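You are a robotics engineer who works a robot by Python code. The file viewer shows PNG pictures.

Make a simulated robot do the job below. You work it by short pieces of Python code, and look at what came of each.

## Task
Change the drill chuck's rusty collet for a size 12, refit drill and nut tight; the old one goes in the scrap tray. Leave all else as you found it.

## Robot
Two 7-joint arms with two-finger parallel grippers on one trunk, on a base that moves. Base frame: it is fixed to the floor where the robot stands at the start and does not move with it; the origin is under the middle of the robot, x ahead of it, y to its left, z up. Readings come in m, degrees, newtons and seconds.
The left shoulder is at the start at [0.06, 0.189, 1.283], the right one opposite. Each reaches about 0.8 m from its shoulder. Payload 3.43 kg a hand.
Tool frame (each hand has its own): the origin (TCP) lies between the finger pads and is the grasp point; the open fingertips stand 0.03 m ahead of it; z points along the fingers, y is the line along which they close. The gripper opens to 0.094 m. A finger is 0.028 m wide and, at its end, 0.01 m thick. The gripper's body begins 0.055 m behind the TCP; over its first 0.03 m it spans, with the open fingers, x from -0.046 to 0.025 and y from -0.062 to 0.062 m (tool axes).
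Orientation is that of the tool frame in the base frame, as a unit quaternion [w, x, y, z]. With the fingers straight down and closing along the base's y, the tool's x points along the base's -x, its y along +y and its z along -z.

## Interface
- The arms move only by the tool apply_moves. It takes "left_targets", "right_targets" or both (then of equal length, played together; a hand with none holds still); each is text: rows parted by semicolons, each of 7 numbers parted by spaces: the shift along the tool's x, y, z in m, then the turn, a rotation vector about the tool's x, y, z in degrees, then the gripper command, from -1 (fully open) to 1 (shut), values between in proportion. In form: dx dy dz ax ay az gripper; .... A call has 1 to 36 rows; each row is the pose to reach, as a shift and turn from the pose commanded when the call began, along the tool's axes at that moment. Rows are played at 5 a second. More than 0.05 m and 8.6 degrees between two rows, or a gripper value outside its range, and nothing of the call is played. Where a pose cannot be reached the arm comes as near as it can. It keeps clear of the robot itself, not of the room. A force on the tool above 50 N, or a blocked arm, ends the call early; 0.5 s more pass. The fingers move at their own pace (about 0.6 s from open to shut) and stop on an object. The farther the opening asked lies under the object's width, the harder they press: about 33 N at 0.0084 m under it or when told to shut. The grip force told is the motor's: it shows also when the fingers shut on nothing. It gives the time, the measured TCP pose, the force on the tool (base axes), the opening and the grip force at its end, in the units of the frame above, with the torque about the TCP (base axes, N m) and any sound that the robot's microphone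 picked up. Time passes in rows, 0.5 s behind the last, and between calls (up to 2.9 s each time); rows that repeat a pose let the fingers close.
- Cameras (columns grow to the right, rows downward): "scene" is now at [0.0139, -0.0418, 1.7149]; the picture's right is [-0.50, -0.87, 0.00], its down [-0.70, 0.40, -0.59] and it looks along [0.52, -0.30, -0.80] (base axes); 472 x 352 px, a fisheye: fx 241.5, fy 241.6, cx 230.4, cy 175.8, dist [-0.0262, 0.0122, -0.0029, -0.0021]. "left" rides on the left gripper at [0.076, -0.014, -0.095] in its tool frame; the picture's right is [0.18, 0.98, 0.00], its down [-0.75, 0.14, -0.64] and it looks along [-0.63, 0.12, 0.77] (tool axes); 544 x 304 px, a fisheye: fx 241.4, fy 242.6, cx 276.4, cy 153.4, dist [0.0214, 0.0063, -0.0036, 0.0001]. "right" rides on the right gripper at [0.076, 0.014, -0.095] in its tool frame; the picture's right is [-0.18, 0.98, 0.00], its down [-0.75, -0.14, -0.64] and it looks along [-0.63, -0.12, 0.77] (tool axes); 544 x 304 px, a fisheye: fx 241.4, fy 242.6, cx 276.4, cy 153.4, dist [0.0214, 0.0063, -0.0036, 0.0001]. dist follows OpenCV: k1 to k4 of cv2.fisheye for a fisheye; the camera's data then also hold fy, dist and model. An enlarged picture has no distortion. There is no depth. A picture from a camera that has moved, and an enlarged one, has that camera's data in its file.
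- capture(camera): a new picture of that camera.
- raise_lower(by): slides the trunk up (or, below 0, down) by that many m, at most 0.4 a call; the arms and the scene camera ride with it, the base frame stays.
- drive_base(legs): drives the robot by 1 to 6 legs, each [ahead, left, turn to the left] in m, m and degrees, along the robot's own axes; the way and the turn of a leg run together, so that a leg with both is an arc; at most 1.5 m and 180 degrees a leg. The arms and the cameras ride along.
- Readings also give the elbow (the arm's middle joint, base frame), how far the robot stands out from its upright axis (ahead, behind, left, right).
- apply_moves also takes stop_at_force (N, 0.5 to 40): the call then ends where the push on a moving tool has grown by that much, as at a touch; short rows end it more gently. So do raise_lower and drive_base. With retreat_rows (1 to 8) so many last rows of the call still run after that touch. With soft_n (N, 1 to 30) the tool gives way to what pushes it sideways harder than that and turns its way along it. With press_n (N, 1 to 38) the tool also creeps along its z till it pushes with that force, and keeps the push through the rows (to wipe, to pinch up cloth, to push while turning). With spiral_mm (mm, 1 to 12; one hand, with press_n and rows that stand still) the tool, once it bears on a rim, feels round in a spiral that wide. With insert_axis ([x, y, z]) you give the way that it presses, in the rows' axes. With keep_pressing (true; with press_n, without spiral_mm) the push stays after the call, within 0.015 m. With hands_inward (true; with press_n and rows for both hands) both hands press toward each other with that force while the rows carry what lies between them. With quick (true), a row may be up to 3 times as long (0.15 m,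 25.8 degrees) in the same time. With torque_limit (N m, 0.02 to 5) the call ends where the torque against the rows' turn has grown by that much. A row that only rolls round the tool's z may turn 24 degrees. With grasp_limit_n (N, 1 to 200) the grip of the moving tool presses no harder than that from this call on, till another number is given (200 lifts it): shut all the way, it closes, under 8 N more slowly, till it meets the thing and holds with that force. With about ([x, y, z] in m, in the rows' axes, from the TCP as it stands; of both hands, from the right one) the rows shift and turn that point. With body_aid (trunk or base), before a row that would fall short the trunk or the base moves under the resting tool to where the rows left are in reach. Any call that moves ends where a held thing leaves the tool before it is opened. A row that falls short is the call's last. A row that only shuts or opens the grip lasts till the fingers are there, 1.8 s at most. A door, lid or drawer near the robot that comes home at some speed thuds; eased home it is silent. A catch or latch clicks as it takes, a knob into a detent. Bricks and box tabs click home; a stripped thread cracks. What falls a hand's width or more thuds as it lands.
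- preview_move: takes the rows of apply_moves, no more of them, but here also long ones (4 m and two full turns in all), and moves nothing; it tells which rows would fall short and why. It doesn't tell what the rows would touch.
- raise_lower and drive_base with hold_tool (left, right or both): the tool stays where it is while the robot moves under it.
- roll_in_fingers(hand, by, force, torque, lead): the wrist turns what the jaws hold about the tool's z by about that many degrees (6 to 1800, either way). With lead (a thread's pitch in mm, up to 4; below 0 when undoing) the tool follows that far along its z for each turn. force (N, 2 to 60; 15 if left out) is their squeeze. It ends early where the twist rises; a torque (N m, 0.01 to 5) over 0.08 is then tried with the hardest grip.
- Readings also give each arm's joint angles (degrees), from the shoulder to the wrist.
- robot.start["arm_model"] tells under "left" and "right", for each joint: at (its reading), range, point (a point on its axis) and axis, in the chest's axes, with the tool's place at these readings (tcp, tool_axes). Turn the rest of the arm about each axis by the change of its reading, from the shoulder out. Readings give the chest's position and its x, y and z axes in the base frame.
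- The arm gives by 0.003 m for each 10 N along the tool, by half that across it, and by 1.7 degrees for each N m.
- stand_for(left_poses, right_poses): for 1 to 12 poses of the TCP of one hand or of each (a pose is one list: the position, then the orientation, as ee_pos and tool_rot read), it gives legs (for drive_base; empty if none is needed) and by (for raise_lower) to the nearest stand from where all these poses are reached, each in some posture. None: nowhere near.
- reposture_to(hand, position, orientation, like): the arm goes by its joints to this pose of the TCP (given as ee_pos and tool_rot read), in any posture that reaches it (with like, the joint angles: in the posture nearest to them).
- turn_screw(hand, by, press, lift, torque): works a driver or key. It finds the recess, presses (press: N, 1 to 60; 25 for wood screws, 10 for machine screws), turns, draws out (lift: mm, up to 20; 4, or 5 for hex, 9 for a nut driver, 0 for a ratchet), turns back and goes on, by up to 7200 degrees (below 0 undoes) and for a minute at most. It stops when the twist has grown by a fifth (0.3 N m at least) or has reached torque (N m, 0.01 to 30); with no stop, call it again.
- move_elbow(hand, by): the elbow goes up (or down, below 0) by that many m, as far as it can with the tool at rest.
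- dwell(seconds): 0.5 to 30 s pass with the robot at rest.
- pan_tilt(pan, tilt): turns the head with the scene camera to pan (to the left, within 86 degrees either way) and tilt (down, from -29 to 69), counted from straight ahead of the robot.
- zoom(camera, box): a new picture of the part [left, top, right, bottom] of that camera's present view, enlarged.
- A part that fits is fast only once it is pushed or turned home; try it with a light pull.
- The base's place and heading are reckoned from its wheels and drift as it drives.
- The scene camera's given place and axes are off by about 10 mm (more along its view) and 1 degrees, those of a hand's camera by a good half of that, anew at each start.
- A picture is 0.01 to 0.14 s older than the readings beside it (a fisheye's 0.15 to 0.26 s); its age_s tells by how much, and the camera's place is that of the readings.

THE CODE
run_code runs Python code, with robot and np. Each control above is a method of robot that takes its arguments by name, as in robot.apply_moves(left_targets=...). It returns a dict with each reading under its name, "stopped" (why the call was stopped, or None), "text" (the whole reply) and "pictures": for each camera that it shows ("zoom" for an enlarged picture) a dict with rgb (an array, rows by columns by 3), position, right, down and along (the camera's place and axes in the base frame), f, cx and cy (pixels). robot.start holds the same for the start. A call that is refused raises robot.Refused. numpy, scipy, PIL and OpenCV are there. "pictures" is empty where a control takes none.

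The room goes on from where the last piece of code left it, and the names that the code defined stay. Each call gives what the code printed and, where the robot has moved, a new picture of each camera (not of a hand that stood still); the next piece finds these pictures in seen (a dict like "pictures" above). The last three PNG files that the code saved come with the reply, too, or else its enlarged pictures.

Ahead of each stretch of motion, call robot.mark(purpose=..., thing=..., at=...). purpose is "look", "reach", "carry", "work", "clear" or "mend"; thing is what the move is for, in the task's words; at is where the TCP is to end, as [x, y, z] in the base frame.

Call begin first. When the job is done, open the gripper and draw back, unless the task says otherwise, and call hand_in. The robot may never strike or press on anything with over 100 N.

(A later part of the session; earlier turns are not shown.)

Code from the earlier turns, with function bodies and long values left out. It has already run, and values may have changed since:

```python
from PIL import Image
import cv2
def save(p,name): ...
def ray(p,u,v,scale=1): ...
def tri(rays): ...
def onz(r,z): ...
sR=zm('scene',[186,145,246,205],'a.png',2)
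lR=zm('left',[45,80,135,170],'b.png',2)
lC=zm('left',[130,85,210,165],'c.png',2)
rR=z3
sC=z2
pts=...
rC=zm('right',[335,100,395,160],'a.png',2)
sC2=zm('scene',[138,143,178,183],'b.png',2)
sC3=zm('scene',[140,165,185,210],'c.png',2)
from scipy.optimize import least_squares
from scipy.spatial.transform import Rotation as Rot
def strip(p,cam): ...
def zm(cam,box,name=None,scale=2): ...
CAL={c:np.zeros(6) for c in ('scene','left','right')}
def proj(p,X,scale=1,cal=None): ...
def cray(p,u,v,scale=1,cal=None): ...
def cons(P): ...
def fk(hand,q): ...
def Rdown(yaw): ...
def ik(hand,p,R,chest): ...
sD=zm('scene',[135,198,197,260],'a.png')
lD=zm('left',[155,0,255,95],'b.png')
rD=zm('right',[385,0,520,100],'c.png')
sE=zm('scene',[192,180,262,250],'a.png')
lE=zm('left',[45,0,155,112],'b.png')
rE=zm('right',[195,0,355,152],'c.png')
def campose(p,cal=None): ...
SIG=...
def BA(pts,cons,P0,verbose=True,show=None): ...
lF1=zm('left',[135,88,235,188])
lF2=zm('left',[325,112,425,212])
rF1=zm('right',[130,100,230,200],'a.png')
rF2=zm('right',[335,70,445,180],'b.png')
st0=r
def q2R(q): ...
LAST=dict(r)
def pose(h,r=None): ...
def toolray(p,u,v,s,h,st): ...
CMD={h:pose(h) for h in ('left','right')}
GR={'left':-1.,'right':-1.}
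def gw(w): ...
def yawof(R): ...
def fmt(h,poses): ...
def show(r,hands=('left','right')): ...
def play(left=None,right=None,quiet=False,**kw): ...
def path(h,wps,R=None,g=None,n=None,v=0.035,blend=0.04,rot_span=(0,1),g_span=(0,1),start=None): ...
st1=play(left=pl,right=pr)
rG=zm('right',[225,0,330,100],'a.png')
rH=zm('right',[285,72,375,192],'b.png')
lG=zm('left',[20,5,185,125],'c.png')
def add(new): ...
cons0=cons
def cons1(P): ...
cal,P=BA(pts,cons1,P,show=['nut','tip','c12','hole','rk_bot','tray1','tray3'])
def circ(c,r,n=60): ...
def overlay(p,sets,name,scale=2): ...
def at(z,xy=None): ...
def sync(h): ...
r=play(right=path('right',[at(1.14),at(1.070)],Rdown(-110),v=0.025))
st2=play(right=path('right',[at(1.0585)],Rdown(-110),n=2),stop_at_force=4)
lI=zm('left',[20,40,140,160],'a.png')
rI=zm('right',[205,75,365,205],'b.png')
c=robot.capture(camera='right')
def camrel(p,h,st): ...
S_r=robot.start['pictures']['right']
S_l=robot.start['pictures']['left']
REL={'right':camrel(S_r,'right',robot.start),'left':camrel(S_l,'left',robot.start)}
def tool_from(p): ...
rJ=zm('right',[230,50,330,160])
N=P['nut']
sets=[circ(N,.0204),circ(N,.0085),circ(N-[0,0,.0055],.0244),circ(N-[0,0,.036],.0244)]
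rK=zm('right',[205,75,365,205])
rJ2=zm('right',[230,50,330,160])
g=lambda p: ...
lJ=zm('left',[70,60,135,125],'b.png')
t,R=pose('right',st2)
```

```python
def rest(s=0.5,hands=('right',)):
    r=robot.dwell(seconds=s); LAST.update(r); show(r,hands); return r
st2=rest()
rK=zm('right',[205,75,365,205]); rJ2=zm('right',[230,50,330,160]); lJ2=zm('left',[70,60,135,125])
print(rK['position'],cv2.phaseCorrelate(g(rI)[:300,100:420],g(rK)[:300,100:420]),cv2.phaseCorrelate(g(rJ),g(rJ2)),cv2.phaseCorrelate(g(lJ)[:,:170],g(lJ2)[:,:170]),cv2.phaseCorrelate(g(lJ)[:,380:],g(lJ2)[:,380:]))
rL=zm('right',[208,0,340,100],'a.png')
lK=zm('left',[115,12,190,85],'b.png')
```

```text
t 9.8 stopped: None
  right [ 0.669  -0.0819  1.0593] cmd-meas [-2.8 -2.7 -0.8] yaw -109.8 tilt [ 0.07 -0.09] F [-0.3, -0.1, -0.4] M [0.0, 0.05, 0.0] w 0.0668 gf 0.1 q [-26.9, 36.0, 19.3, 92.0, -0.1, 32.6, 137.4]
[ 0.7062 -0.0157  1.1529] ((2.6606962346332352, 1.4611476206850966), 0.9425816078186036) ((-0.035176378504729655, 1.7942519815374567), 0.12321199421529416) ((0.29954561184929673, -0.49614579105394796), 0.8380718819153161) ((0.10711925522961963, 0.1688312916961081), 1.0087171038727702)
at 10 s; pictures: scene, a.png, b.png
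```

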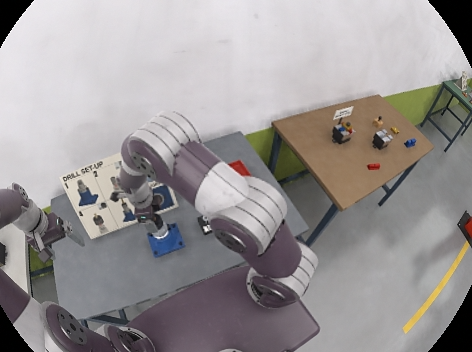

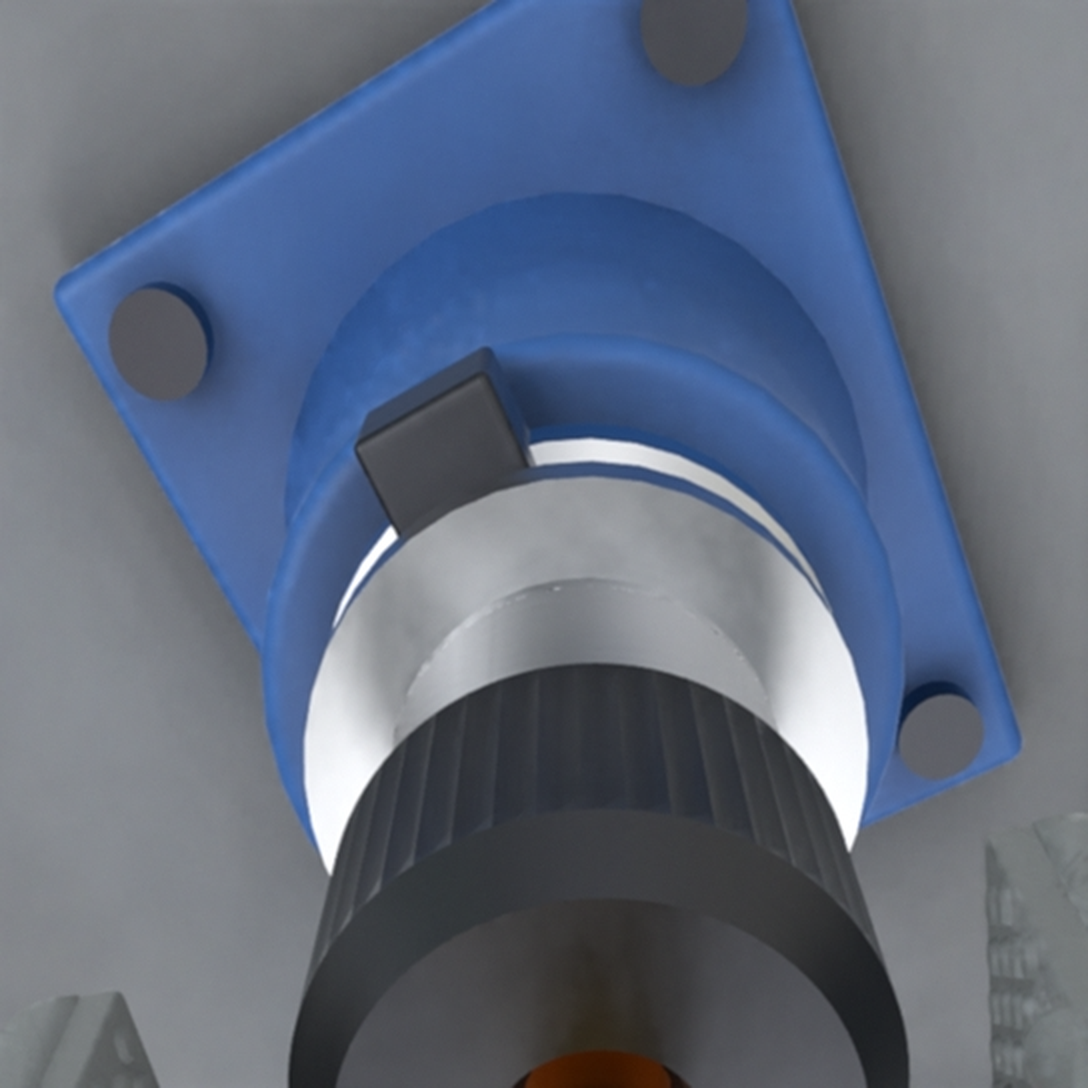

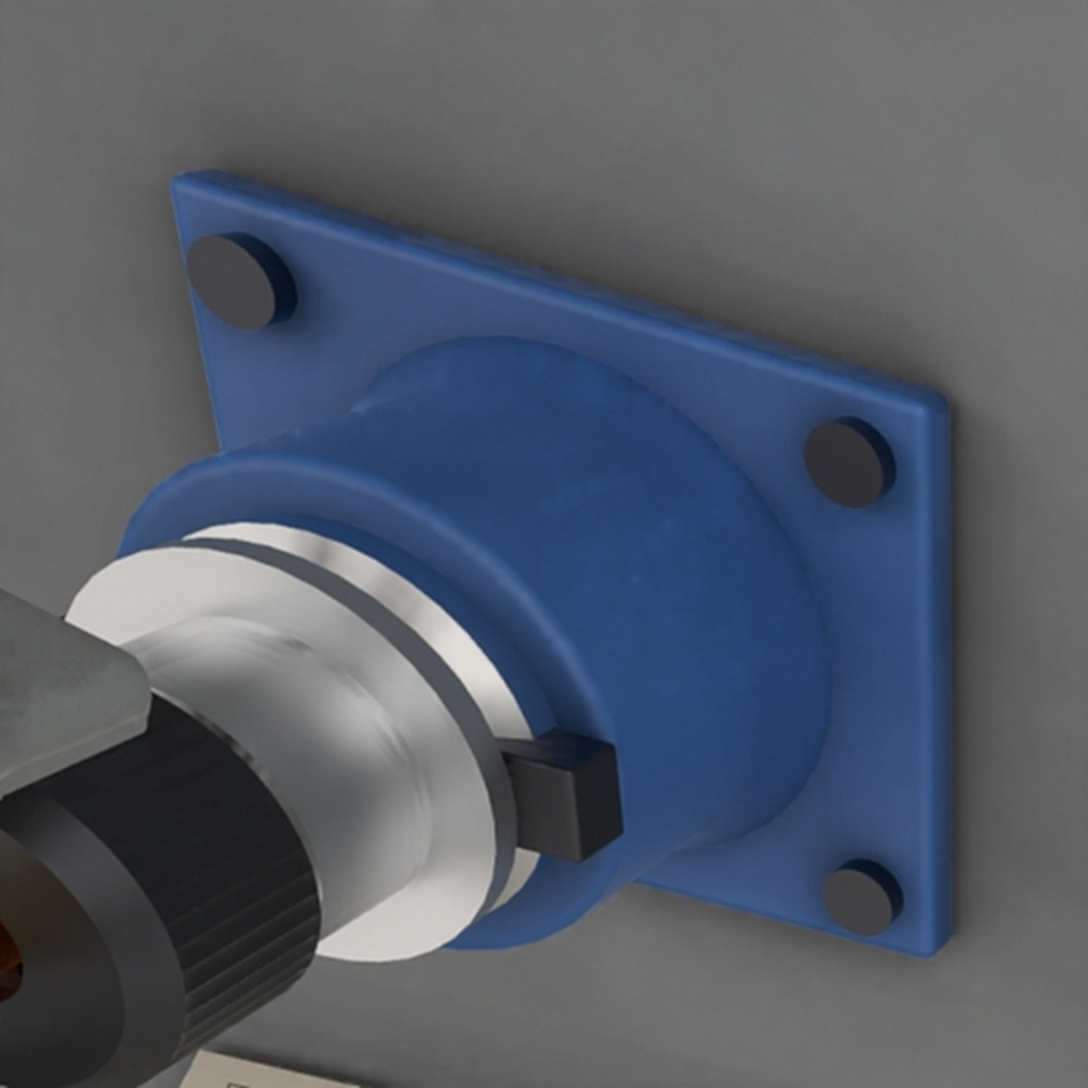

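```python
M=np.diag([1.,-1,1]); Mx=np.diag([-1.,1,1])
Bs=[camrel(p,'right',s)[1] for p,s in ((S_r,robot.start),(rF1,st0),(rG,st1),(rK,st2))]+[M@camrel(p,'left',s)[1]@Mx for p,s in ((S_l,robot.start),(lD,st0),(lG,st1))]
Bn=Rot.from_matrix(np.array(Bs)).mean().as_matrix()
REL={'right':(np.array([.0762,.0142,-.0947]),Bn),'left':(np.array([.0762,-.0142,-.0947]),M@Bn@Mx)}
ST={}
def reg(key,st,pics,old=False):
    h=pics[0]['cam']
    for p in pics:
        U,_,Vt=np.linalg.svd(np.array([p['right'],p['down'],p['along']],float).T); p['_R']=U@Vt; p['st']=key
    p=pics[0]
    if h=='scene': t,R=np.array(p['position'],float),p['_R']
    else:
        a,B=REL[h]; R1=p['_R']@B.T; t1=np.array(p['position'])-R1@a; t2,R2=pose(h,st)
        t,R=(t1+t2)/2,Rot.from_matrix(np.array([R1,R2])).mean().as_matrix()
    ST[key]=(t,R,old); CAL[key]=np.zeros(6); SIG[key]=np.r_[[np.radians(.1)]*3,[.0009]*3] if h!='scene' else np.r_[[np.radians(.15)]*3,[.0012]*3]
def campose(p,cal=None):
    cal=CAL if cal is None else cal; h=p['cam']; e=cal[h]
    if p.get('st')=='tool': t,R=np.zeros(3),np.eye(3)
    elif 'st' in p: t,R=stpose(p['st'],cal)
    else:
        U,_,Vt=np.linalg.svd(np.array([p['right'],p['down'],p['along']],float).T); R=p['_R']=U@Vt
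        return np.array(p['position'],float)+R@e[3:],R@cv2.Rodrigues(e[:3])[0]
    if h!='scene': a,B=REL[h]; t,R=t+R@a,R@B
    return t+R@e[3:],R@cv2.Rodrigues(e[:3])[0]
def stpose(k,cal=None):
    cal=CAL if cal is None else cal
    t,R,old=ST[k]; d=cal[k]; t=t+d[3:]; R=cv2.Rodrigues(d[:3])[0]@R
    if old: Q=cv2.Rodrigues(cal['odo'][:3])[0]; t=Q@t+cal['odo'][3:]; R=Q@R
    return t,R
reg('S_',robot.start,[sR,sC,sC2,sC3],True);reg('L_',robot.start,[lR,lC],True);reg('R_',robot.start,[rR,rC],True)
reg('S0',st0,[sD,sE]);reg('L0',st0,[lD,lE]);reg('R0',st0,[rD,rE]);reg('L1',st1,[lG]);reg('R1',st1,[rG,rH]);reg('L2',st2,[lJ2,lK]);reg('R2',st2,[rK,rJ2,rL])
for k in ('f1','f2','f3','f4','f3b'): pts.pop(k,None)
def intool(p): q=dict(p); q['st']='tool'; return q
T1,T2,T3,T4,T5,T6=map(intool,(rF1,rF2,rH,lF1,lF2,rK))
add({'f1':[(T1,733,140,2),(T4,807,181,2)],'f2':[(T1,893,480,2),(T4,811,532,2)],'f3':[(T2,194,217,2),(T5,322,180,2)],'f4':[(T2,181,545,2),(T5,180,472,2)],'f3b':[(T3,560,112,2)],'f1b':[(T6,77,302,2)]})
for k,v in dict(f1=[.014,-.048,.03],f2=[-.014,-.048,.03],f3=[.014,.048,.03],f4=[-.014,.048,.03],f3b=[.014,.034,.03],f1b=[.014,-.034,.03]).items(): P[k]=np.array(v)
add({'bNL':[(rL,157,345,2),(lK,843,464,2)],'bFR':[(rL,940,737,2)],'bFL':[(rL,693,24,2),(lK,856,902,2)],'bNR':[(lK,233,283,2)],
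 'key1':[(rL,358,448,2),(rG,365,181,2),(lK,571,770,2),(lD,785,669,2)],'key2':[(rL,487,373,2),(rG,478,112,2),(lK,578,860,2),(lD,771,747,2)],
 'nut':[(lJ2,557,500,2)],'g1':[(lJ2,510,620,2)],'g2':[(lJ2,716,708,2)]})
def edgefit(p,c,r,shift=(0,0),w=8,ang=None,s=1,show=None):
    # edge points near the drawn circle; then fit the circle's xy and radius in its plane; gives the centre's pixel
    G=cv2.GaussianBlur(p['rgb'].astype(np.float32),(0,0),1.0); from scipy.ndimage import map_coordinates as mc
    c=np.array(c,float); sh=np.array(shift,float)
    for it,ww in enumerate((w,max(3,w/2),2.5)):
        U=proj(p,circ(c,r,120))+sh; Tn=np.roll(U,-1,0)-np.roll(U,1,0); Nn=np.c_[Tn[:,1],-Tn[:,0]]; Nn/=np.linalg.norm(Nn,axis=1)[:,None]
        d=np.arange(-ww,ww+.01,.1); E=[];A=[]
        for u,n in zip(U,Nn):
            X=u+d[:,None]*n
            if X.min()<1 or X[:,0].max()>G.shape[1]-2 or X[:,1].max()>G.shape[0]-2: continue
            v=np.stack([mc(G[...,k],[X[:,1]+n[1]*.7,X[:,0]+n[0]*.7],order=1)-mc(G[...,k],[X[:,1]-n[1]*.7,X[:,0]-n[0]*.7],order=1) for k in range(3)],1)
            m=np.linalg.norm(v,axis=1); i=m.argmax()
            if 2<i<len(d)-3 and m[i]>3: E.append(X[i])
        E=np.array(E); Q=np.array([onz(cray(p,*e),c[2])[:2] for e in E])
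        f=least_squares(lambda x:(np.linalg.norm(Q-x[:2],axis=1)-x[2])*1000,np.r_[onz(cray(p,*(proj(p,c)+sh)),c[2])[:2],r],loss='cauchy',f_scale=0.1,x_scale=1e-3)
        c[:2]=f.x[:2]; r=f.x[2]; sh=sh*0
    return c,r,proj(p,c),int((np.abs(f.fun)<.2).sum())
nutobs=[]
for p,u in ((rG,(574,688)),(lD,(405,800)),(sD,(326.5,310)),(rJ2,(549,737)),(lJ2,(557,500))):
    c,rr,uv,n=edgefit(p,P['nut'],.0205,np.array(u)/2-proj(p,P['nut']),w=5); print(p['st'],c,rr,uv*2,n); nutobs.append((p,*uv,1))
pts['nut']=nutobs+[(sC2,418,463,2),(rD,523,942,2)]
def cons2(P,cal):
    r=cons0(P); F=P
    r+=list((F['f1']*[1,-1,1]-F['f3'])/1e-4)+list((F['f2']*[-1,-1,1]-F['f3'])/3e-4)+list((F['f4']*[-1,1,1]-F['f3'])/3e-4)
    r+=[(F['f3'][2]-.03)/.7e-3,(F['f3'][0]-.014)/5e-4]+list((F['f3b']+[0,.0138,0]-F['f3'])/1e-4)+list((F['f1b']-[0,.0138,0]-F['f1'])/1e-4)
    t,R=stpose('R2',cal); r+=list((t+R@F['f3b']-P['g2'])/3e-4)+list((t+R@(F['f3b']*[-1,1,1])-P['g1'])/3e-4)
    r+=list((t-stpose('R1',cal)[0]-np.array([.0041,.0028,-.1028]))/.0008)
    return r
def BA(pts,cons,P0,show=(),states=()):
    names=list(pts); cams=list(CAL); n0=6*len(cams); obs={}
    for i,n in enumerate(names):
        for (p,u,v,s) in pts[n]:
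            q=dict(p); q.update(right=[1,0,0],down=[0,1,0],along=[0,0,1])
            obs.setdefault(id(p),[p,[],[]]); obs[id(p)][1].append(i); obs[id(p)][2].append(ray(q,u,v,s)[1])
    def un(x): return {c:x[6*i:6*i+6] for i,c in enumerate(cams)},{n:x[n0+3*i:n0+3+3*i] for i,n in enumerate(names)}
    def f(x,rep=False):
        cal,P=un(x); r=[cal[c]/SIG[c] for c in cams]; X=x[n0:].reshape(-1,3)
        for p,ii,dd in obs.values():
            o,R=campose(p,cal); w=X[ii]-o; L=np.linalg.norm(w,axis=1)[:,None]
            e=np.cross(w,np.array(dd)@R.T)/np.hypot(0.0005*L,0.00012); r.append(e.ravel())
            if rep:
                for i,m in zip(ii,np.linalg.norm(e,axis=1)):
                    if m>2.5: print('  outlier',p['st'],names[i],round(m,1))
        return np.concatenate(r+[np.array(cons(P,cal))])
    x0=np.concatenate([CAL[c] for c in cams]+[P0.get(n,np.array([.66,-.08,1.])) for n in names])
    s=least_squares(f,x0,x_scale=0.01,loss='soft_l1',f_scale=2,max_nfev=40); cal,P=un(s.x); f(s.x,True)
    cov=np.linalg.inv(s.jac.T@s.jac); sc,sP=un(np.sqrt(np.diag(cov))); print('cost',s.cost,len(s.fun))
    for c in cams: print(c,np.degrees(cal[c][:3]).round(2),(cal[c][3:]*1000).round(1),'+-',np.degrees(sc[c][:3]).round(2),(sc[c][3:]*1000).round(1))
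    for n in show: print(n,P[n],(sP[n]*1000).round(1))
    return cal,P
cal,P=BA(pts,cons2,P,show=['nut','tip','c12','c10','hole','rk_bot','tray1','tray3','f3']); CAL.update(cal)
t,R=stpose('R2'); print('tool',t,np.degrees(R[:2,2]),'nut-tool',P['nut']-t,'in tool',R.T@(P['nut']-t),R.T@(P['tip']-t))
N=P['nut']; sets=[circ(N,.0206),circ(N,.0085),circ(N-[0,0,.0055],.0246),circ(N-[0,0,.036],.0246)]
overlay(rJ2,sets,'a.png')
```

```text
R1 [ 0.6672 -0.0844  1.0449] 0.020512540228246723 [572.5534 691.8359] 107
L0 [ 0.6665 -0.0841  1.0449] 0.02068367377174833 [404.9769 800.9899] 87
S0 [ 0.6665 -0.0849  1.0449] 0.02086962276852134 [325.7492 308.8312] 80
R2 [ 0.6697 -0.0815  1.0449] 0.020167355925184857 [552.7551 745.1113] 101
L2 [ 0.6671 -0.0824  1.0449] 0.020624431226079085 [556.1203 502.153 ] 67
  outlier R0 tray1 4.0
  outlier L1 l10a 3.3
  outlier L1 bNR 2.9
  outlier L1 bFL 3.4
  outlier L0 key1 3.0
cost 104.74398199251567 590
scene [0.68 0.81 0.18] [-4.1 -8.3 -6.8] +- [0.15 0.16 0.14] [2.3 2.2 1.9]
left [ 0.05 -0.24 -0.25] [-2.4 -4.7 -5.3] +- [0.09 0.09 0.08] [0.3 0.5 0.9]
right [0.1  0.07 0.29] [-0.8  4.   6.2] +- [0.08 0.09 0.07] [0.2 0.5 0.9]
odo [-0.   -0.    0.28] [-1.9 -1.1  0. ] +- [0.01 0.01 0.09] [1.1 1.3 0.1]
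S_ [-0.01 -0.   -0.02] [0.5 0.1 0.6] +- [0.11 0.12 0.12] [1.1 1.1 1.1]
L_ [ 0.   -0.01  0.07] [-0.1  0.2 -0.1] +- [0.07 0.09 0.08] [0.8 0.8 0.8]
R_ [ 0.04 -0.01 -0.04] [-0.1 -0.2  1.1] +- [0.08 0.09 0.08] [0.8 0.8 0.7]
S0 [-0.03 -0.01 -0.  ] [-0.3 -0.  -0.4] +- [0.11 0.12 0.12] [1.1 1.1 1.1]
L0 [ 0.05 -0.04 -0.02] [ 0.7 -1.2  0.1] +- [0.06 0.07 0.06] [0.5 0.5 0.5]
R0 [-0.04  0.09 -0.06] [ 1.2 -0.7 -1.4] +- [0.08 0.09 0.06] [0.7 0.8 0.6]
L1 [-0.06 -0.01  0.01] [ 0.3  0.8 -0.9] +- [0.07 0.07 0.06] [0.6 0.6 0.6]
R1 [-0.11 -0.01 -0.01] [0.1 1.5 0.5] +- [0.08 0.07 0.06] [0.6 0.6 0.5]
L2 [-0.04  0.06 -0.01] [-0.6 -0.1  0.1] +- [0.08 0.08 0.08] [0.7 0.7 0.6]
R2 [ 0.02 -0.02  0.01] [-1.8 -0.1  0.2] +- [0.08 0.08 0.08] [0.6 0.5 0.6]
nut [ 0.6674 -0.0846  1.0395] [0.5 0.5 1. ]
tip [ 0.667  -0.085   1.1061] [0.5 0.5 1. ]
c12 [ 0.6564 -0.3238  0.8941] [0.7 0.8 1.2]
c10 [ 0.6611 -0.2644  0.8941] [0.7 0.7 1.2]
hole [ 0.6467 -0.4429  0.8715] [0.9 1.  1.3]
rk_bot [ 0.6164 -0.2307  0.85  ] [0.7 0.6 1.3]
tray1 [ 0.7402 -0.3657  0.8845] [0.9 0.9 1.3]
tray3 [ 0.8569 -0.5353  0.8825] [1.4 1.4 1.7]
f3 [0.0137 0.0478 0.0302] [0.1 0.2 0.7]
tool [ 0.6662 -0.0824  1.059 ] [ 0.0521 -0.0739] nut-tool [ 0.0012 -0.0022 -0.0194] in tool [-0.0016  0.0018  0.0194] [-0.0022  0.0017 -0.0471]
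at 10 s; pictures: a.png
```

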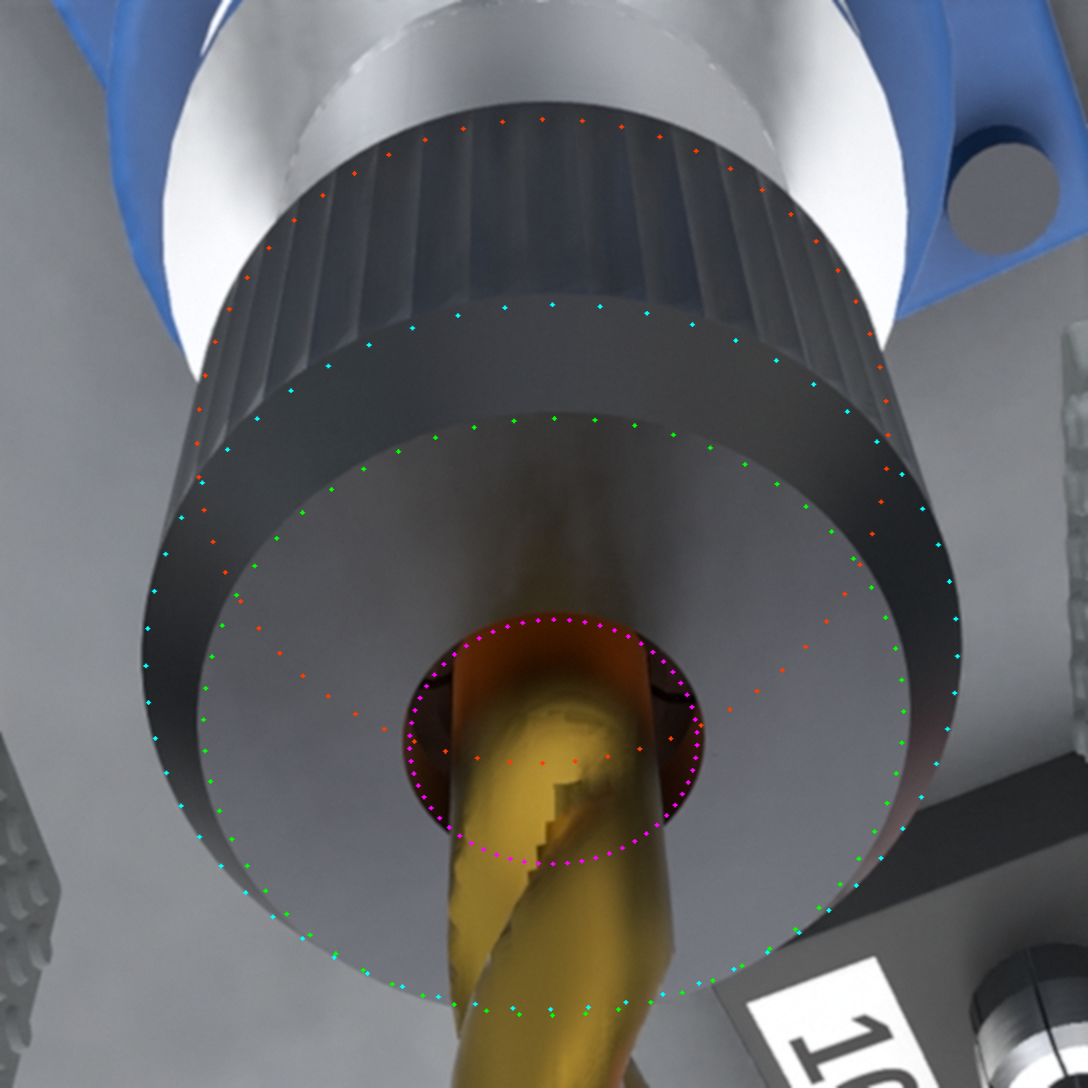

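```python
CMD['right']=stpose('R2'); CMD['left']=stpose('L2')
AX=np.array([0.6673,-0.0847]); ZN=1.054
robot.mark(purpose='reach',thing='nut',at=list(at(ZN)))
ps=path('right',[at(ZN)],Rdown(-110),gw(.058),n=2)
ps+=[(at(ZN),Rdown(-110),1.0)]*4
r=play(right=ps); st3=r
rM=zm('right',[205,75,365,205],'a.png')
```

```text
t 11.5 stopped: None
  right [ 0.6689 -0.084   1.0541] cmd-meas [-1.6 -0.7 -0.1] yaw -110.3 tilt [0.22 0.29] F [-0.6, 1.9, 0.5] M [0.06, -0.07, -0.02] w 0.0497 gf 32.8 q [-26.4, 36.5, 19.6, 91.8, 0.5, 31.8, 136.9]
  > right joints allow a turn about the tool's z of: [30.0, -310.0]
at 12 s; pictures: scene, right, a.png
```

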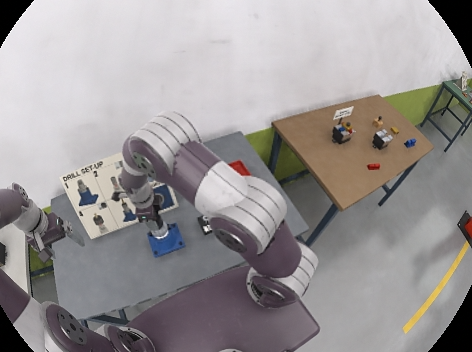

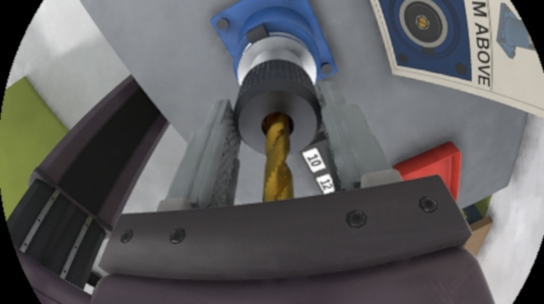

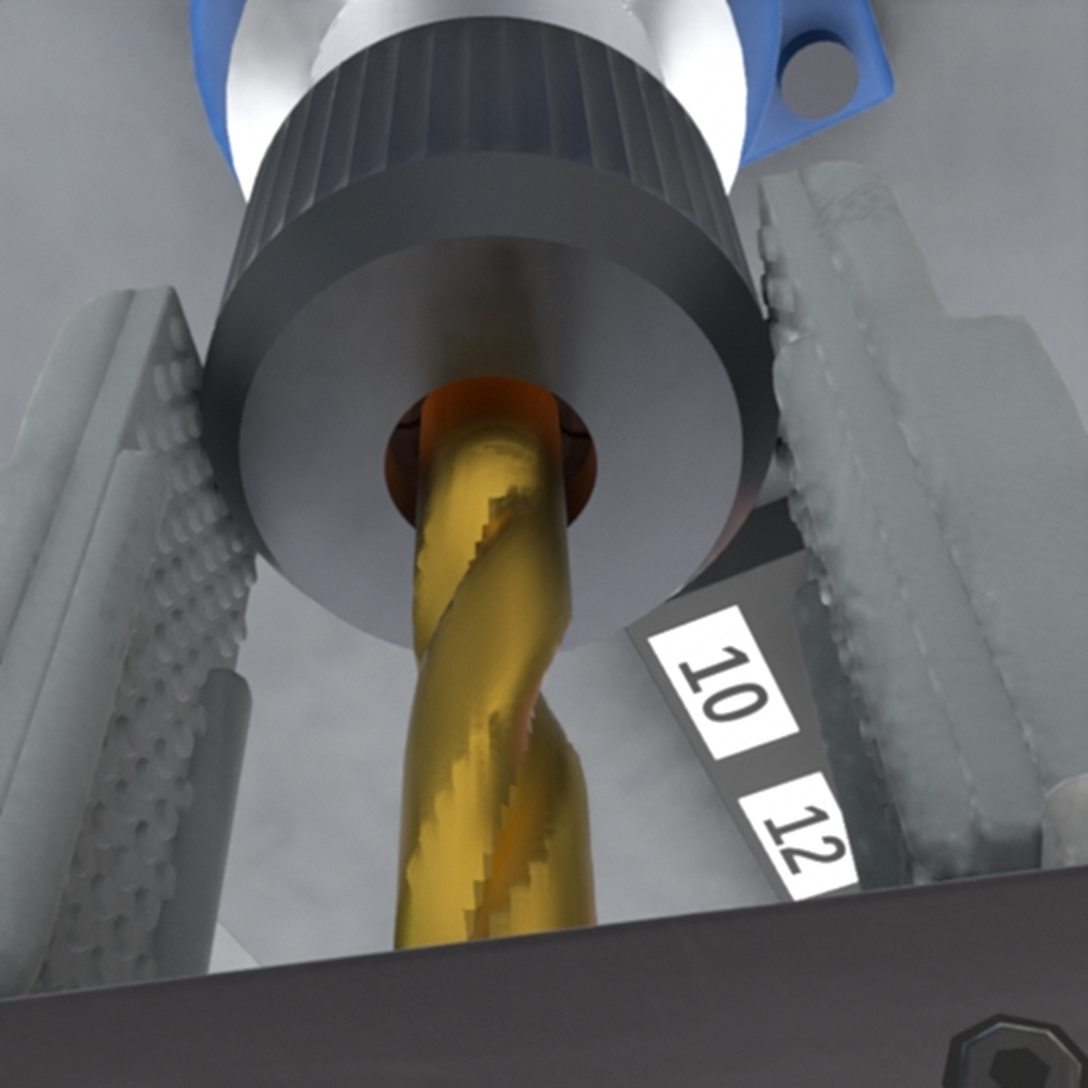

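```python
def circ_in_tool(p,r,z0,w=8,xy=(0,0)):
    q=intool(p); c,rr,uv,n=edgefit(q,[xy[0],xy[1],z0],r,w=w); o,_=campose(q); return o+(c-o)*r/rr,n
print('nut in tool',circ_in_tool(rJ2,.021,.0194,xy=(-.0016,.0018)),circ_in_tool(zm('right',[228,55,332,162]),.021,.0146))
def twist(h,dyaw,dz=0,g=None,step=23.5,n=None,start=None,dxy=(0,0)):
    p0,R0,g0=start or (*CMD[h],GR[h]); g=g0 if g is None else g
    n=n or int(np.ceil(abs(dyaw)/step))
    return [(p0+np.r_[dxy,dz]*s,Rot.from_euler('z',dyaw*s,degrees=True).as_matrix()@R0,g) for s in np.arange(1,n+1)/n]
robot.mark(purpose='work',thing='nut',at=list(at(ZN)))
r=play(right=twist('right',6,n=3))
```

```text
nut in tool (array([-0.0018,  0.0018,  0.0198]), 99) (array([-0.0008, -0.    ,  0.0152]), 101)
t 12.4 stopped: None
  right [ 0.6688 -0.084   1.0541] cmd-meas [-1.5 -0.7 -0.1] yaw -105.3 tilt [-0.05  0.25] F [-0.6, 3.4, -0.1] M [0.11, -0.01, -0.44] w 0.0498 gf 32.9 q [-26.4, 36.4, 19.6, 91.8, 0.6, 31.9, 131.7]
  > right joints allow a turn about the tool's z of: [40.0, -300.0]
at 12 s; pictures: scene, right, 058_zoom.png
```

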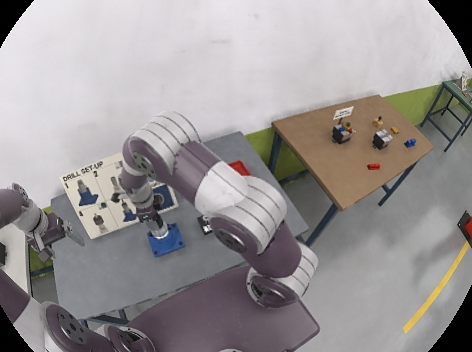

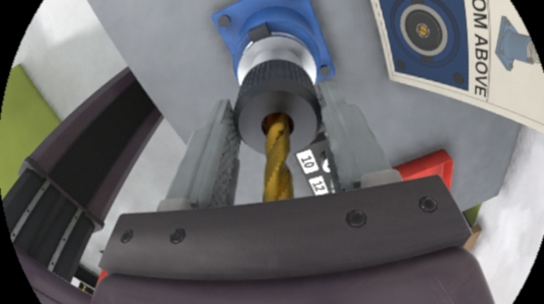

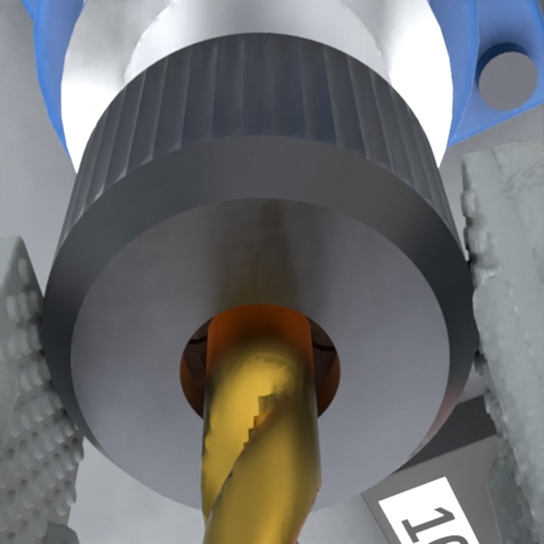

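```python
Sa=robot.start['pictures']['scene']; Sb=st0['pictures']['scene']; Sb['cam']='scene'
ct=tri([cray(Sa,158,102),cray(Sb,157,141)]); print('card top corner',ct,P['card'])
assert ct[0][0]>0.80
def twist(h,dyaw,dz=0,g=None,step=23.5,n=None,start=None,e=(0,0,0)):
    p0,R0,g0=start or (*CMD[h],GR[h]); g=g0 if g is None else g; e=np.array(e,float)
    n=n or int(np.ceil(abs(dyaw)/step)); out=[]
    for s in np.arange(1,n+1)/n:
        R=Rot.from_euler('z',dyaw*s,degrees=True).as_matrix()@R0; out.append((p0+R0@e-R@e+[0,0,dz*s],R,g))
    return out
E=(-0.0005,0,0)
r=play(right=twist('right',279,dz=0.0016,e=E))
r=rest()
print('nut in tool',circ_in_tool(zm('right',[228,55,332,162]),.021,.0150))
```

```text
Traceback (most recent call last):
  File "code24", line 2, in <module>
    Sa=robot.start['pictures']['scene']; Sb=st0['pictures']['scene']; Sb['cam']='scene'
                                            ~~~~~~~~~~~~~~~^^^^^^^^^
KeyError: 'scene'
at 12 s; pictures: none, as the robot has not moved
```

```python
Sa=robot.start['pictures']['scene']; Sb=dict(Sa); Sb.update({k:sD[k] for k in ('position','right','down','along')})
ct=tri([cray(Sa,158,102),cray(Sb,157,141)]); print('card top corner',ct,P['card'])
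assert ct[0][0]>0.80
def twist(h,dyaw,dz=0,g=None,step=23.5,n=None,start=None,e=(0,0,0)):
    p0,R0,g0=start or (*CMD[h],GR[h]); g=g0 if g is None else g; e=np.array(e,float)
    n=n or int(np.ceil(abs(dyaw)/step)); out=[]
    for s in np.arange(1,n+1)/n:
        R=Rot.from_euler('z',dyaw*s,degrees=True).as_matrix()@R0; out.append((p0+R0@e-R@e+[0,0,dz*s],R,g))
    return out
def fmt(h,poses):
    p0,R0=CMD[h]; rows=[]; prev=np.zeros(3)
    for p,R,g in poses:
        v=Rot.from_matrix(R0.T@R).as_rotvec(degrees=True); a=np.linalg.norm(v)
        if a>1e-6:
            alt=v-360*v/a
            if np.linalg.norm(alt-prev)<np.linalg.norm(v-prev): v=alt
        prev=v; rows.append(' '.join('%.5f'%x for x in np.r_[R0.T@(p-p0),v,g]))
    return '; '.join(rows)
E=(-0.0005,0,0)
r=play(right=twist('right',279,dz=0.0016,e=E))
r=rest()
print('nut in tool',circ_in_tool(zm('right',[228,55,332,162]),.021,.0150))
```

```text
card top corner (array([ 0.8959, -0.2021,  1.1405]), [0.0011, 0.0011]) [ 0.784  -0.1931  0.8557]
t 15.1 stopped: None
  right [ 0.6686 -0.084   1.0556] cmd-meas [-0.9 -1.2  0. ] yaw 175.0 tilt [-0.23 -0.1 ] F [-2.2, 5.7, 0.6] M [-0.17, 0.06, -0.03] w 0.0493 gf 33.1 q [-26.2, 35.3, 22.1, 89.6, 0.3, 33.3, -148.4]
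  > right joints allow a turn about the tool's z of: [320.0, -20.0]
t 15.6 stopped: None
  right [ 0.6686 -0.084   1.0556] cmd-meas [-0.9 -1.2  0. ] yaw 175.0 tilt [-0.23  0.01] F [-1.6, 5.5, 0.1] M [-0.2, 0.08, 0.0] w 0.0493 gf 33.3 q [-26.2, 35.3, 22.1, 89.6, 0.4, 33.3, -148.4]
nut in tool (array([-0.0009, -0.0001,  0.0157]), 92)
at 16 s; pictures: scene, right, 063_zoom.png
```

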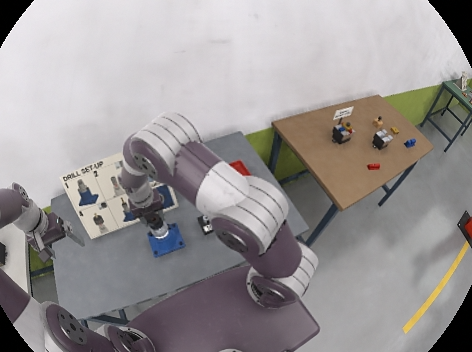

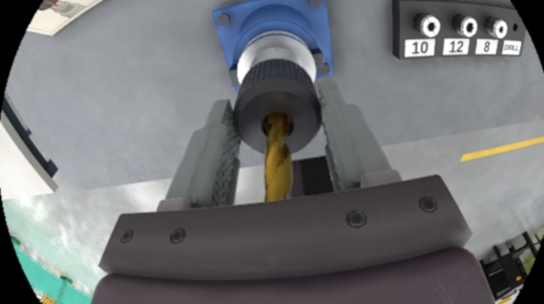

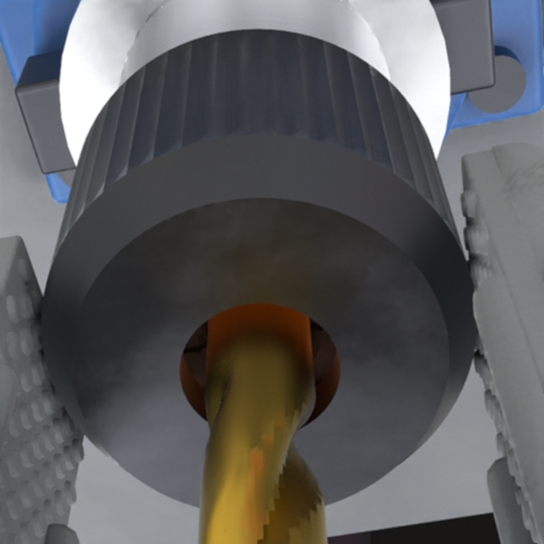

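```python
st4=r; rN=zm('right',[205,0,345,100]); rO=zm('right',[388,0,528,65])
AX=np.array([0.6671,-0.0841]); TURNED=285
def onaxis(z,yaw,e=None): R=Rdown(yaw); return at(z)-R@np.array(E if e is None else e,float),R
def roll(y0,y1,z0,z1,g,step=23.5,n=None,e=None):
    n=n or int(np.ceil(abs(y1-y0)/step)); return [(*onaxis(z0+(z1-z0)*s,y0+(y1-y0)*s,e),g) for s in np.arange(1,n+1)/n]
GO=gw(.060)
def undo(zg,pull=0.002,y0=-125,y1=175):
    p,R=CMD['right']
    ps=[(p,R,GO)]+roll(y1,y0,p[2],zg,GO)+[(*onaxis(zg,y0),GO),(*onaxis(zg,y0),1.)]+roll(y0,y1,zg,zg+.002*(y1-y0)/360+pull,1.)
    return play(right=ps+[ps[-1]]*2)
robot.mark(purpose='work',thing='nut',at=list(at(ZN+.004)))
r=undo(ZN); TURNED+=300
rP=zm('right',[228,55,332,162])
print('nut in tool',circ_in_tool(rP,.021,.0140))
lL=zm('left',[70,45,150,125],'a.png')
```

```text
t 23.7 stopped: None
  right [ 0.6695 -0.0837  1.0565] cmd-meas [-1.9 -0.4  1.2] yaw 174.8 tilt [0.01 0.11] F [-2.0, -2.2, -10.0] M [-0.19, 0.07, -0.03] w 0.0495 gf 33.1 q [-26.5, 33.3, 25.6, 87.3, 0.1, 33.7, -147.7]
  > right joints allow a turn about the tool's z of: [320.0, -20.0]
nut in tool (array([-0.0014, -0.    ,  0.0151]), 90)
at 24 s; pictures: scene, a.png
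```

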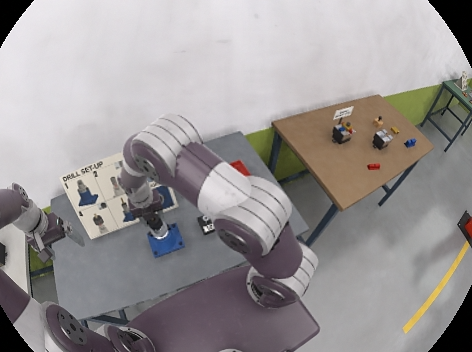

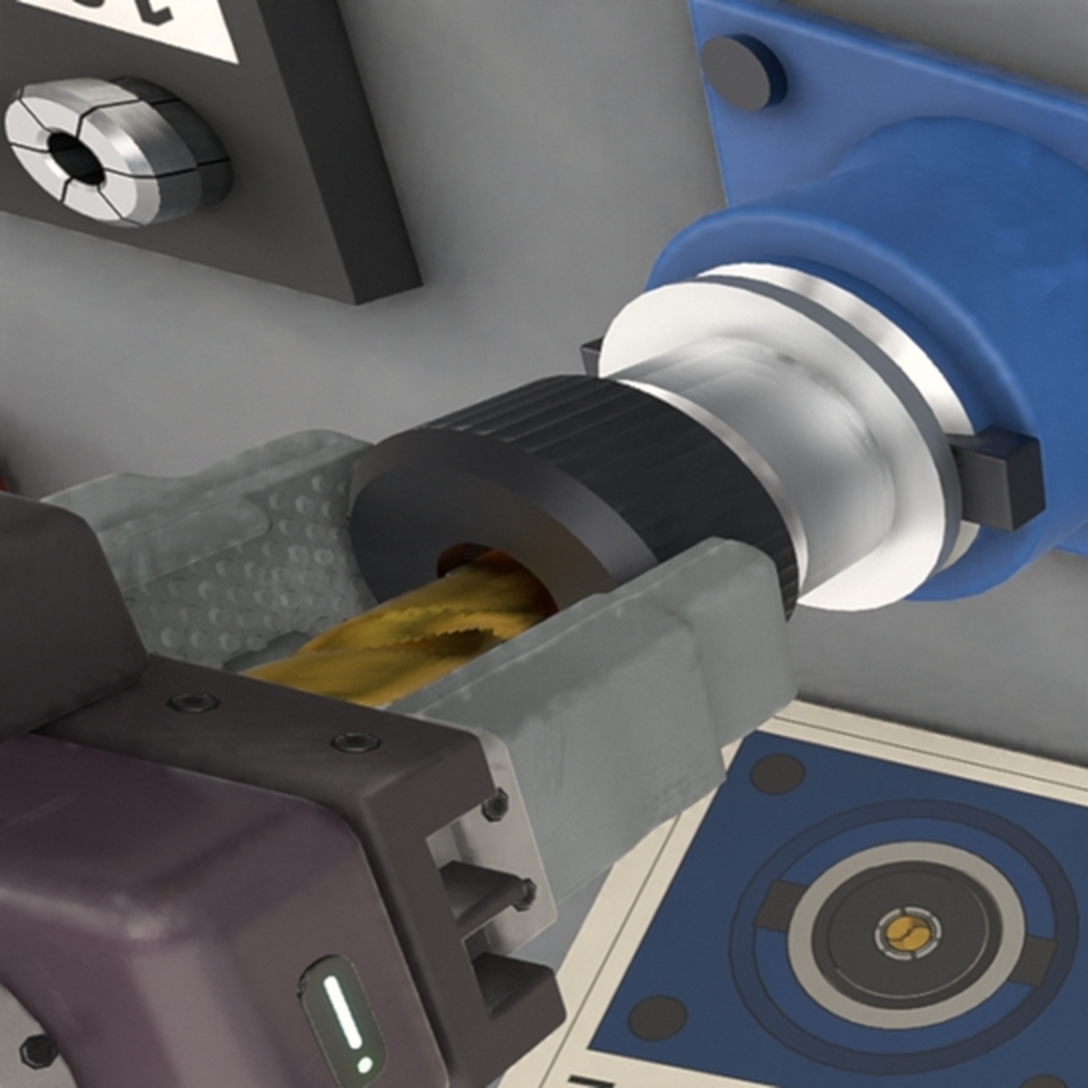

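```python
def nutz(p,z0):
    p['st']='L2'; c,rr,uv,n=edgefit(p,np.r_[P['nut'][:2],z0],.021,w=6); o,d=cray(p,*uv)
    x,_=tri([(o,d),(P['nut'],np.array([0,0,1.]))]); return round((x[2]-P['nut'][2])*1000,2),round(rr,4),n
print(nutz(lJ2,1.0395),nutz(lL,1.042))
AX=np.array([0.6669,-0.0843])
r=undo(ZN,pull=0.0012); TURNED+=300
lL=zm('left',[70,45,150,125],'a.png'); print(nutz(lL,1.0435))
```

```text
(np.float64(-0.29), np.float64(0.0209), 67) (np.float64(1.85), np.float64(0.0209), 50)
t 31.6 stopped: None
  right [ 0.669  -0.0837  1.0568] cmd-meas [-1.6 -0.6  0.1] yaw 175.1 tilt [-0.23  0.01] F [-2.3, -0.3, -2.4] M [-0.15, 0.04, -0.05] w 0.0485 gf 32.9 q [-26.3, 32.3, 27.6, 85.9, 0.4, 34.3, -148.5]
  > right joints allow a turn about the tool's z of: [320.0, -20.0]
(np.float64(3.41), np.float64(0.0209), 51)
at 32 s; pictures: scene, a.png
```

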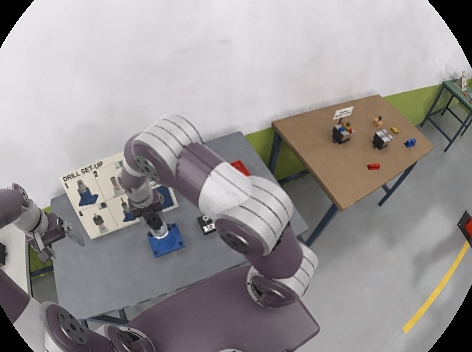

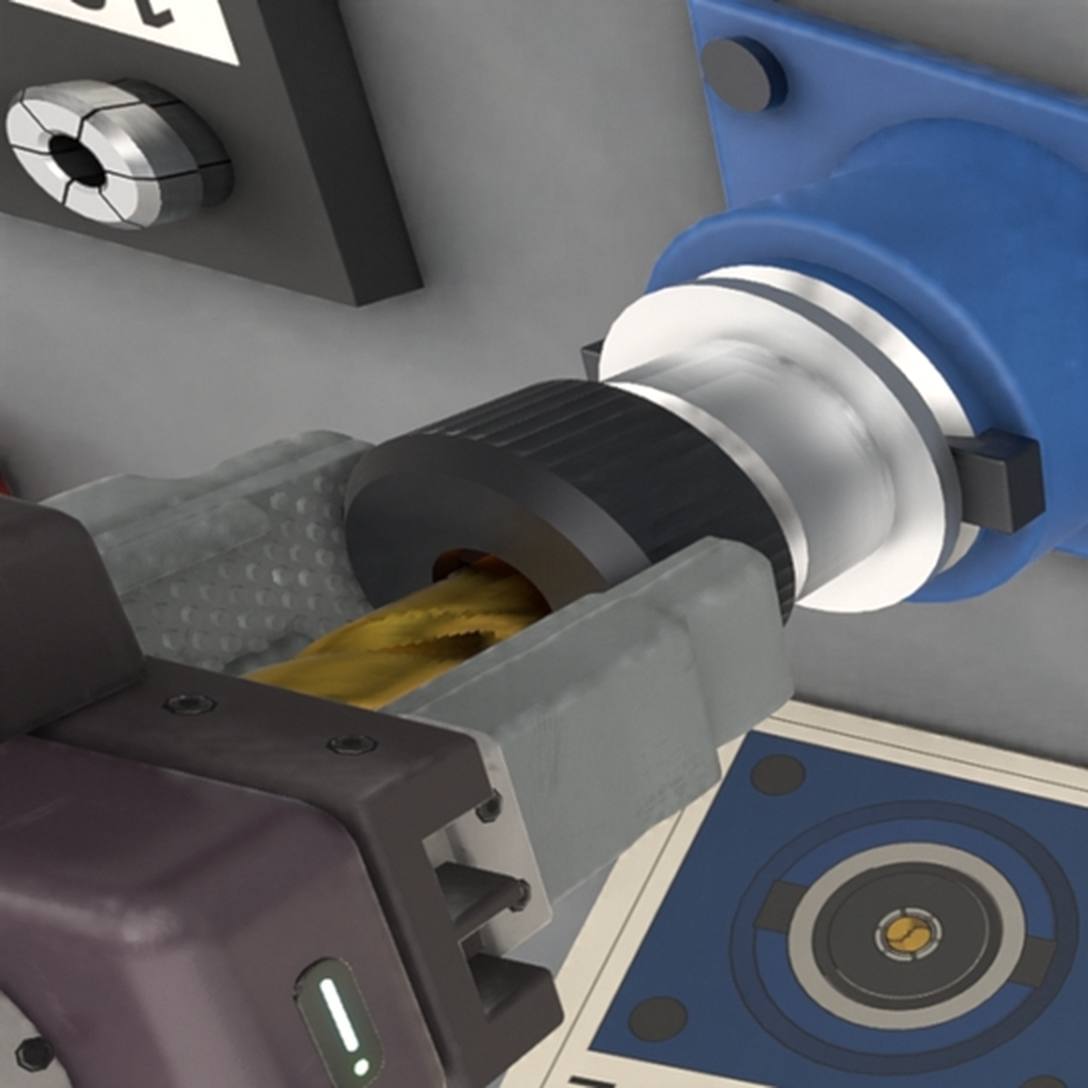

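```python
rQ=zm('right',[228,55,332,162]); print('nut in tool',circ_in_tool(rQ,.021,.0135,xy=(-.001,0)))
NUT_OFF=CMD['right']; st5=r
p,R=CMD['right']
robot.mark(purpose='carry',thing='nut',at=[0.555,-0.19,0.90])
r=play(right=path('right',[p+[0,0,.012]],n=3),stop_at_force=6)
lL=zm('left',[70,45,150,125],'a.png')
```

```text
nut in tool (array([-0.001 , -0.0001,  0.0142]), 88)
t 32.6 stopped: stopped in row 2 (right hand): the force on the tool changed by as much as was asked; the commanded pose now lies on the row's line, as far along as the tool got
  right [ 0.669  -0.0838  1.0568] cmd-meas [0. 0. 0.] yaw 175.1 tilt [-0.22  0.12] F [-2.9, -0.7, -0.2] M [-0.01, -0.02, 0.05] w 0.0485 gf 32.6 q [-26.4, 32.4, 27.6, 85.9, 0.4, 34.1, -148.4]
  > right joints allow a turn about the tool's z of: [320.0, -20.0]
  > stopped in row 2 (right hand): the force on the tool changed by as much as was asked; the commanded pose now lies on the row's line, as far along as the tool got
at 33 s; pictures: scene, a.png
```

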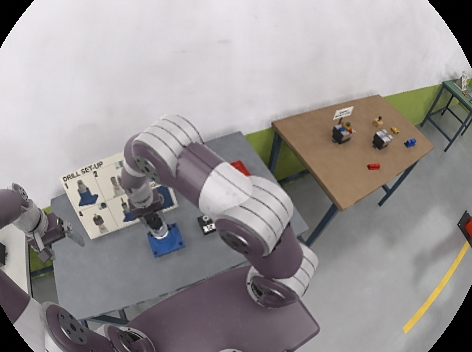

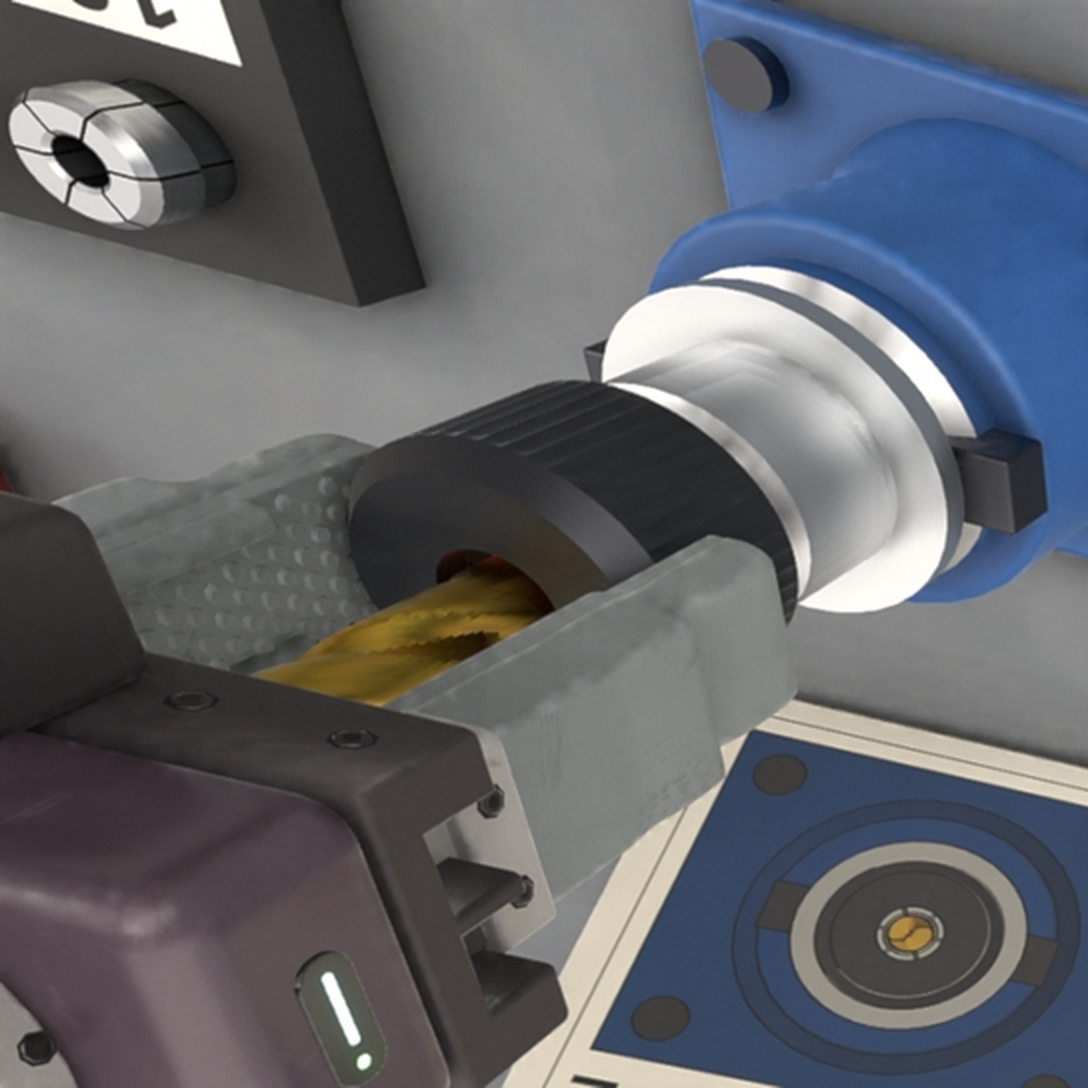

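```python
CMD['right']=(np.r_[NUT_OFF[0][:2],1.0567],NUT_OFF[1])
def play(left=None,right=None,quiet=False,**kw):
    a={h+'_targets':fmt(h,ps) for h,ps in (('left',left),('right',right)) if ps}
    r=robot.apply_moves(**a,**kw); LAST.update(r)
    for h,ps in (('left',left),('right',right)):
        if ps:
            p,R=np.array(ps[-1][0]),ps[-1][1]
            if r['stopped'] or 'press_n' in kw: p=np.r_[p[:2],pose(h,r)[0][2]]   # only right for upright moves; else set by hand
            CMD[h]=(p,R); GR[h]=ps[-1][2]
    if not quiet: show(r,[h for h,ps in (('left',left),('right',right)) if ps])
    return r
robot.mark(purpose='work',thing='nut',at=list(at(ZN+.004)))
r=undo(ZN,pull=0.002); TURNED+=300
lL=zm('left',[70,45,150,125],'a.png'); print(nutz(lL,1.045))
```

```text
t 39.6 stopped: None
  right [ 0.6691 -0.0848  1.0545] cmd-meas [-1.7  0.5  3.2] yaw 174.8 tilt [-0.11  0.01] F [0.4, 0.1, -3.2] M [-0.27, 0.11, -0.02] w 0.0497 gf 33.0 q [-26.5, 31.6, 29.2, 84.9, 0.1, 34.2, -147.7]
  > right joints allow a turn about the tool's z of: [320.0, -20.0]
(np.float64(4.55), np.float64(0.0208), 50)
at 40 s; pictures: scene, a.png
```

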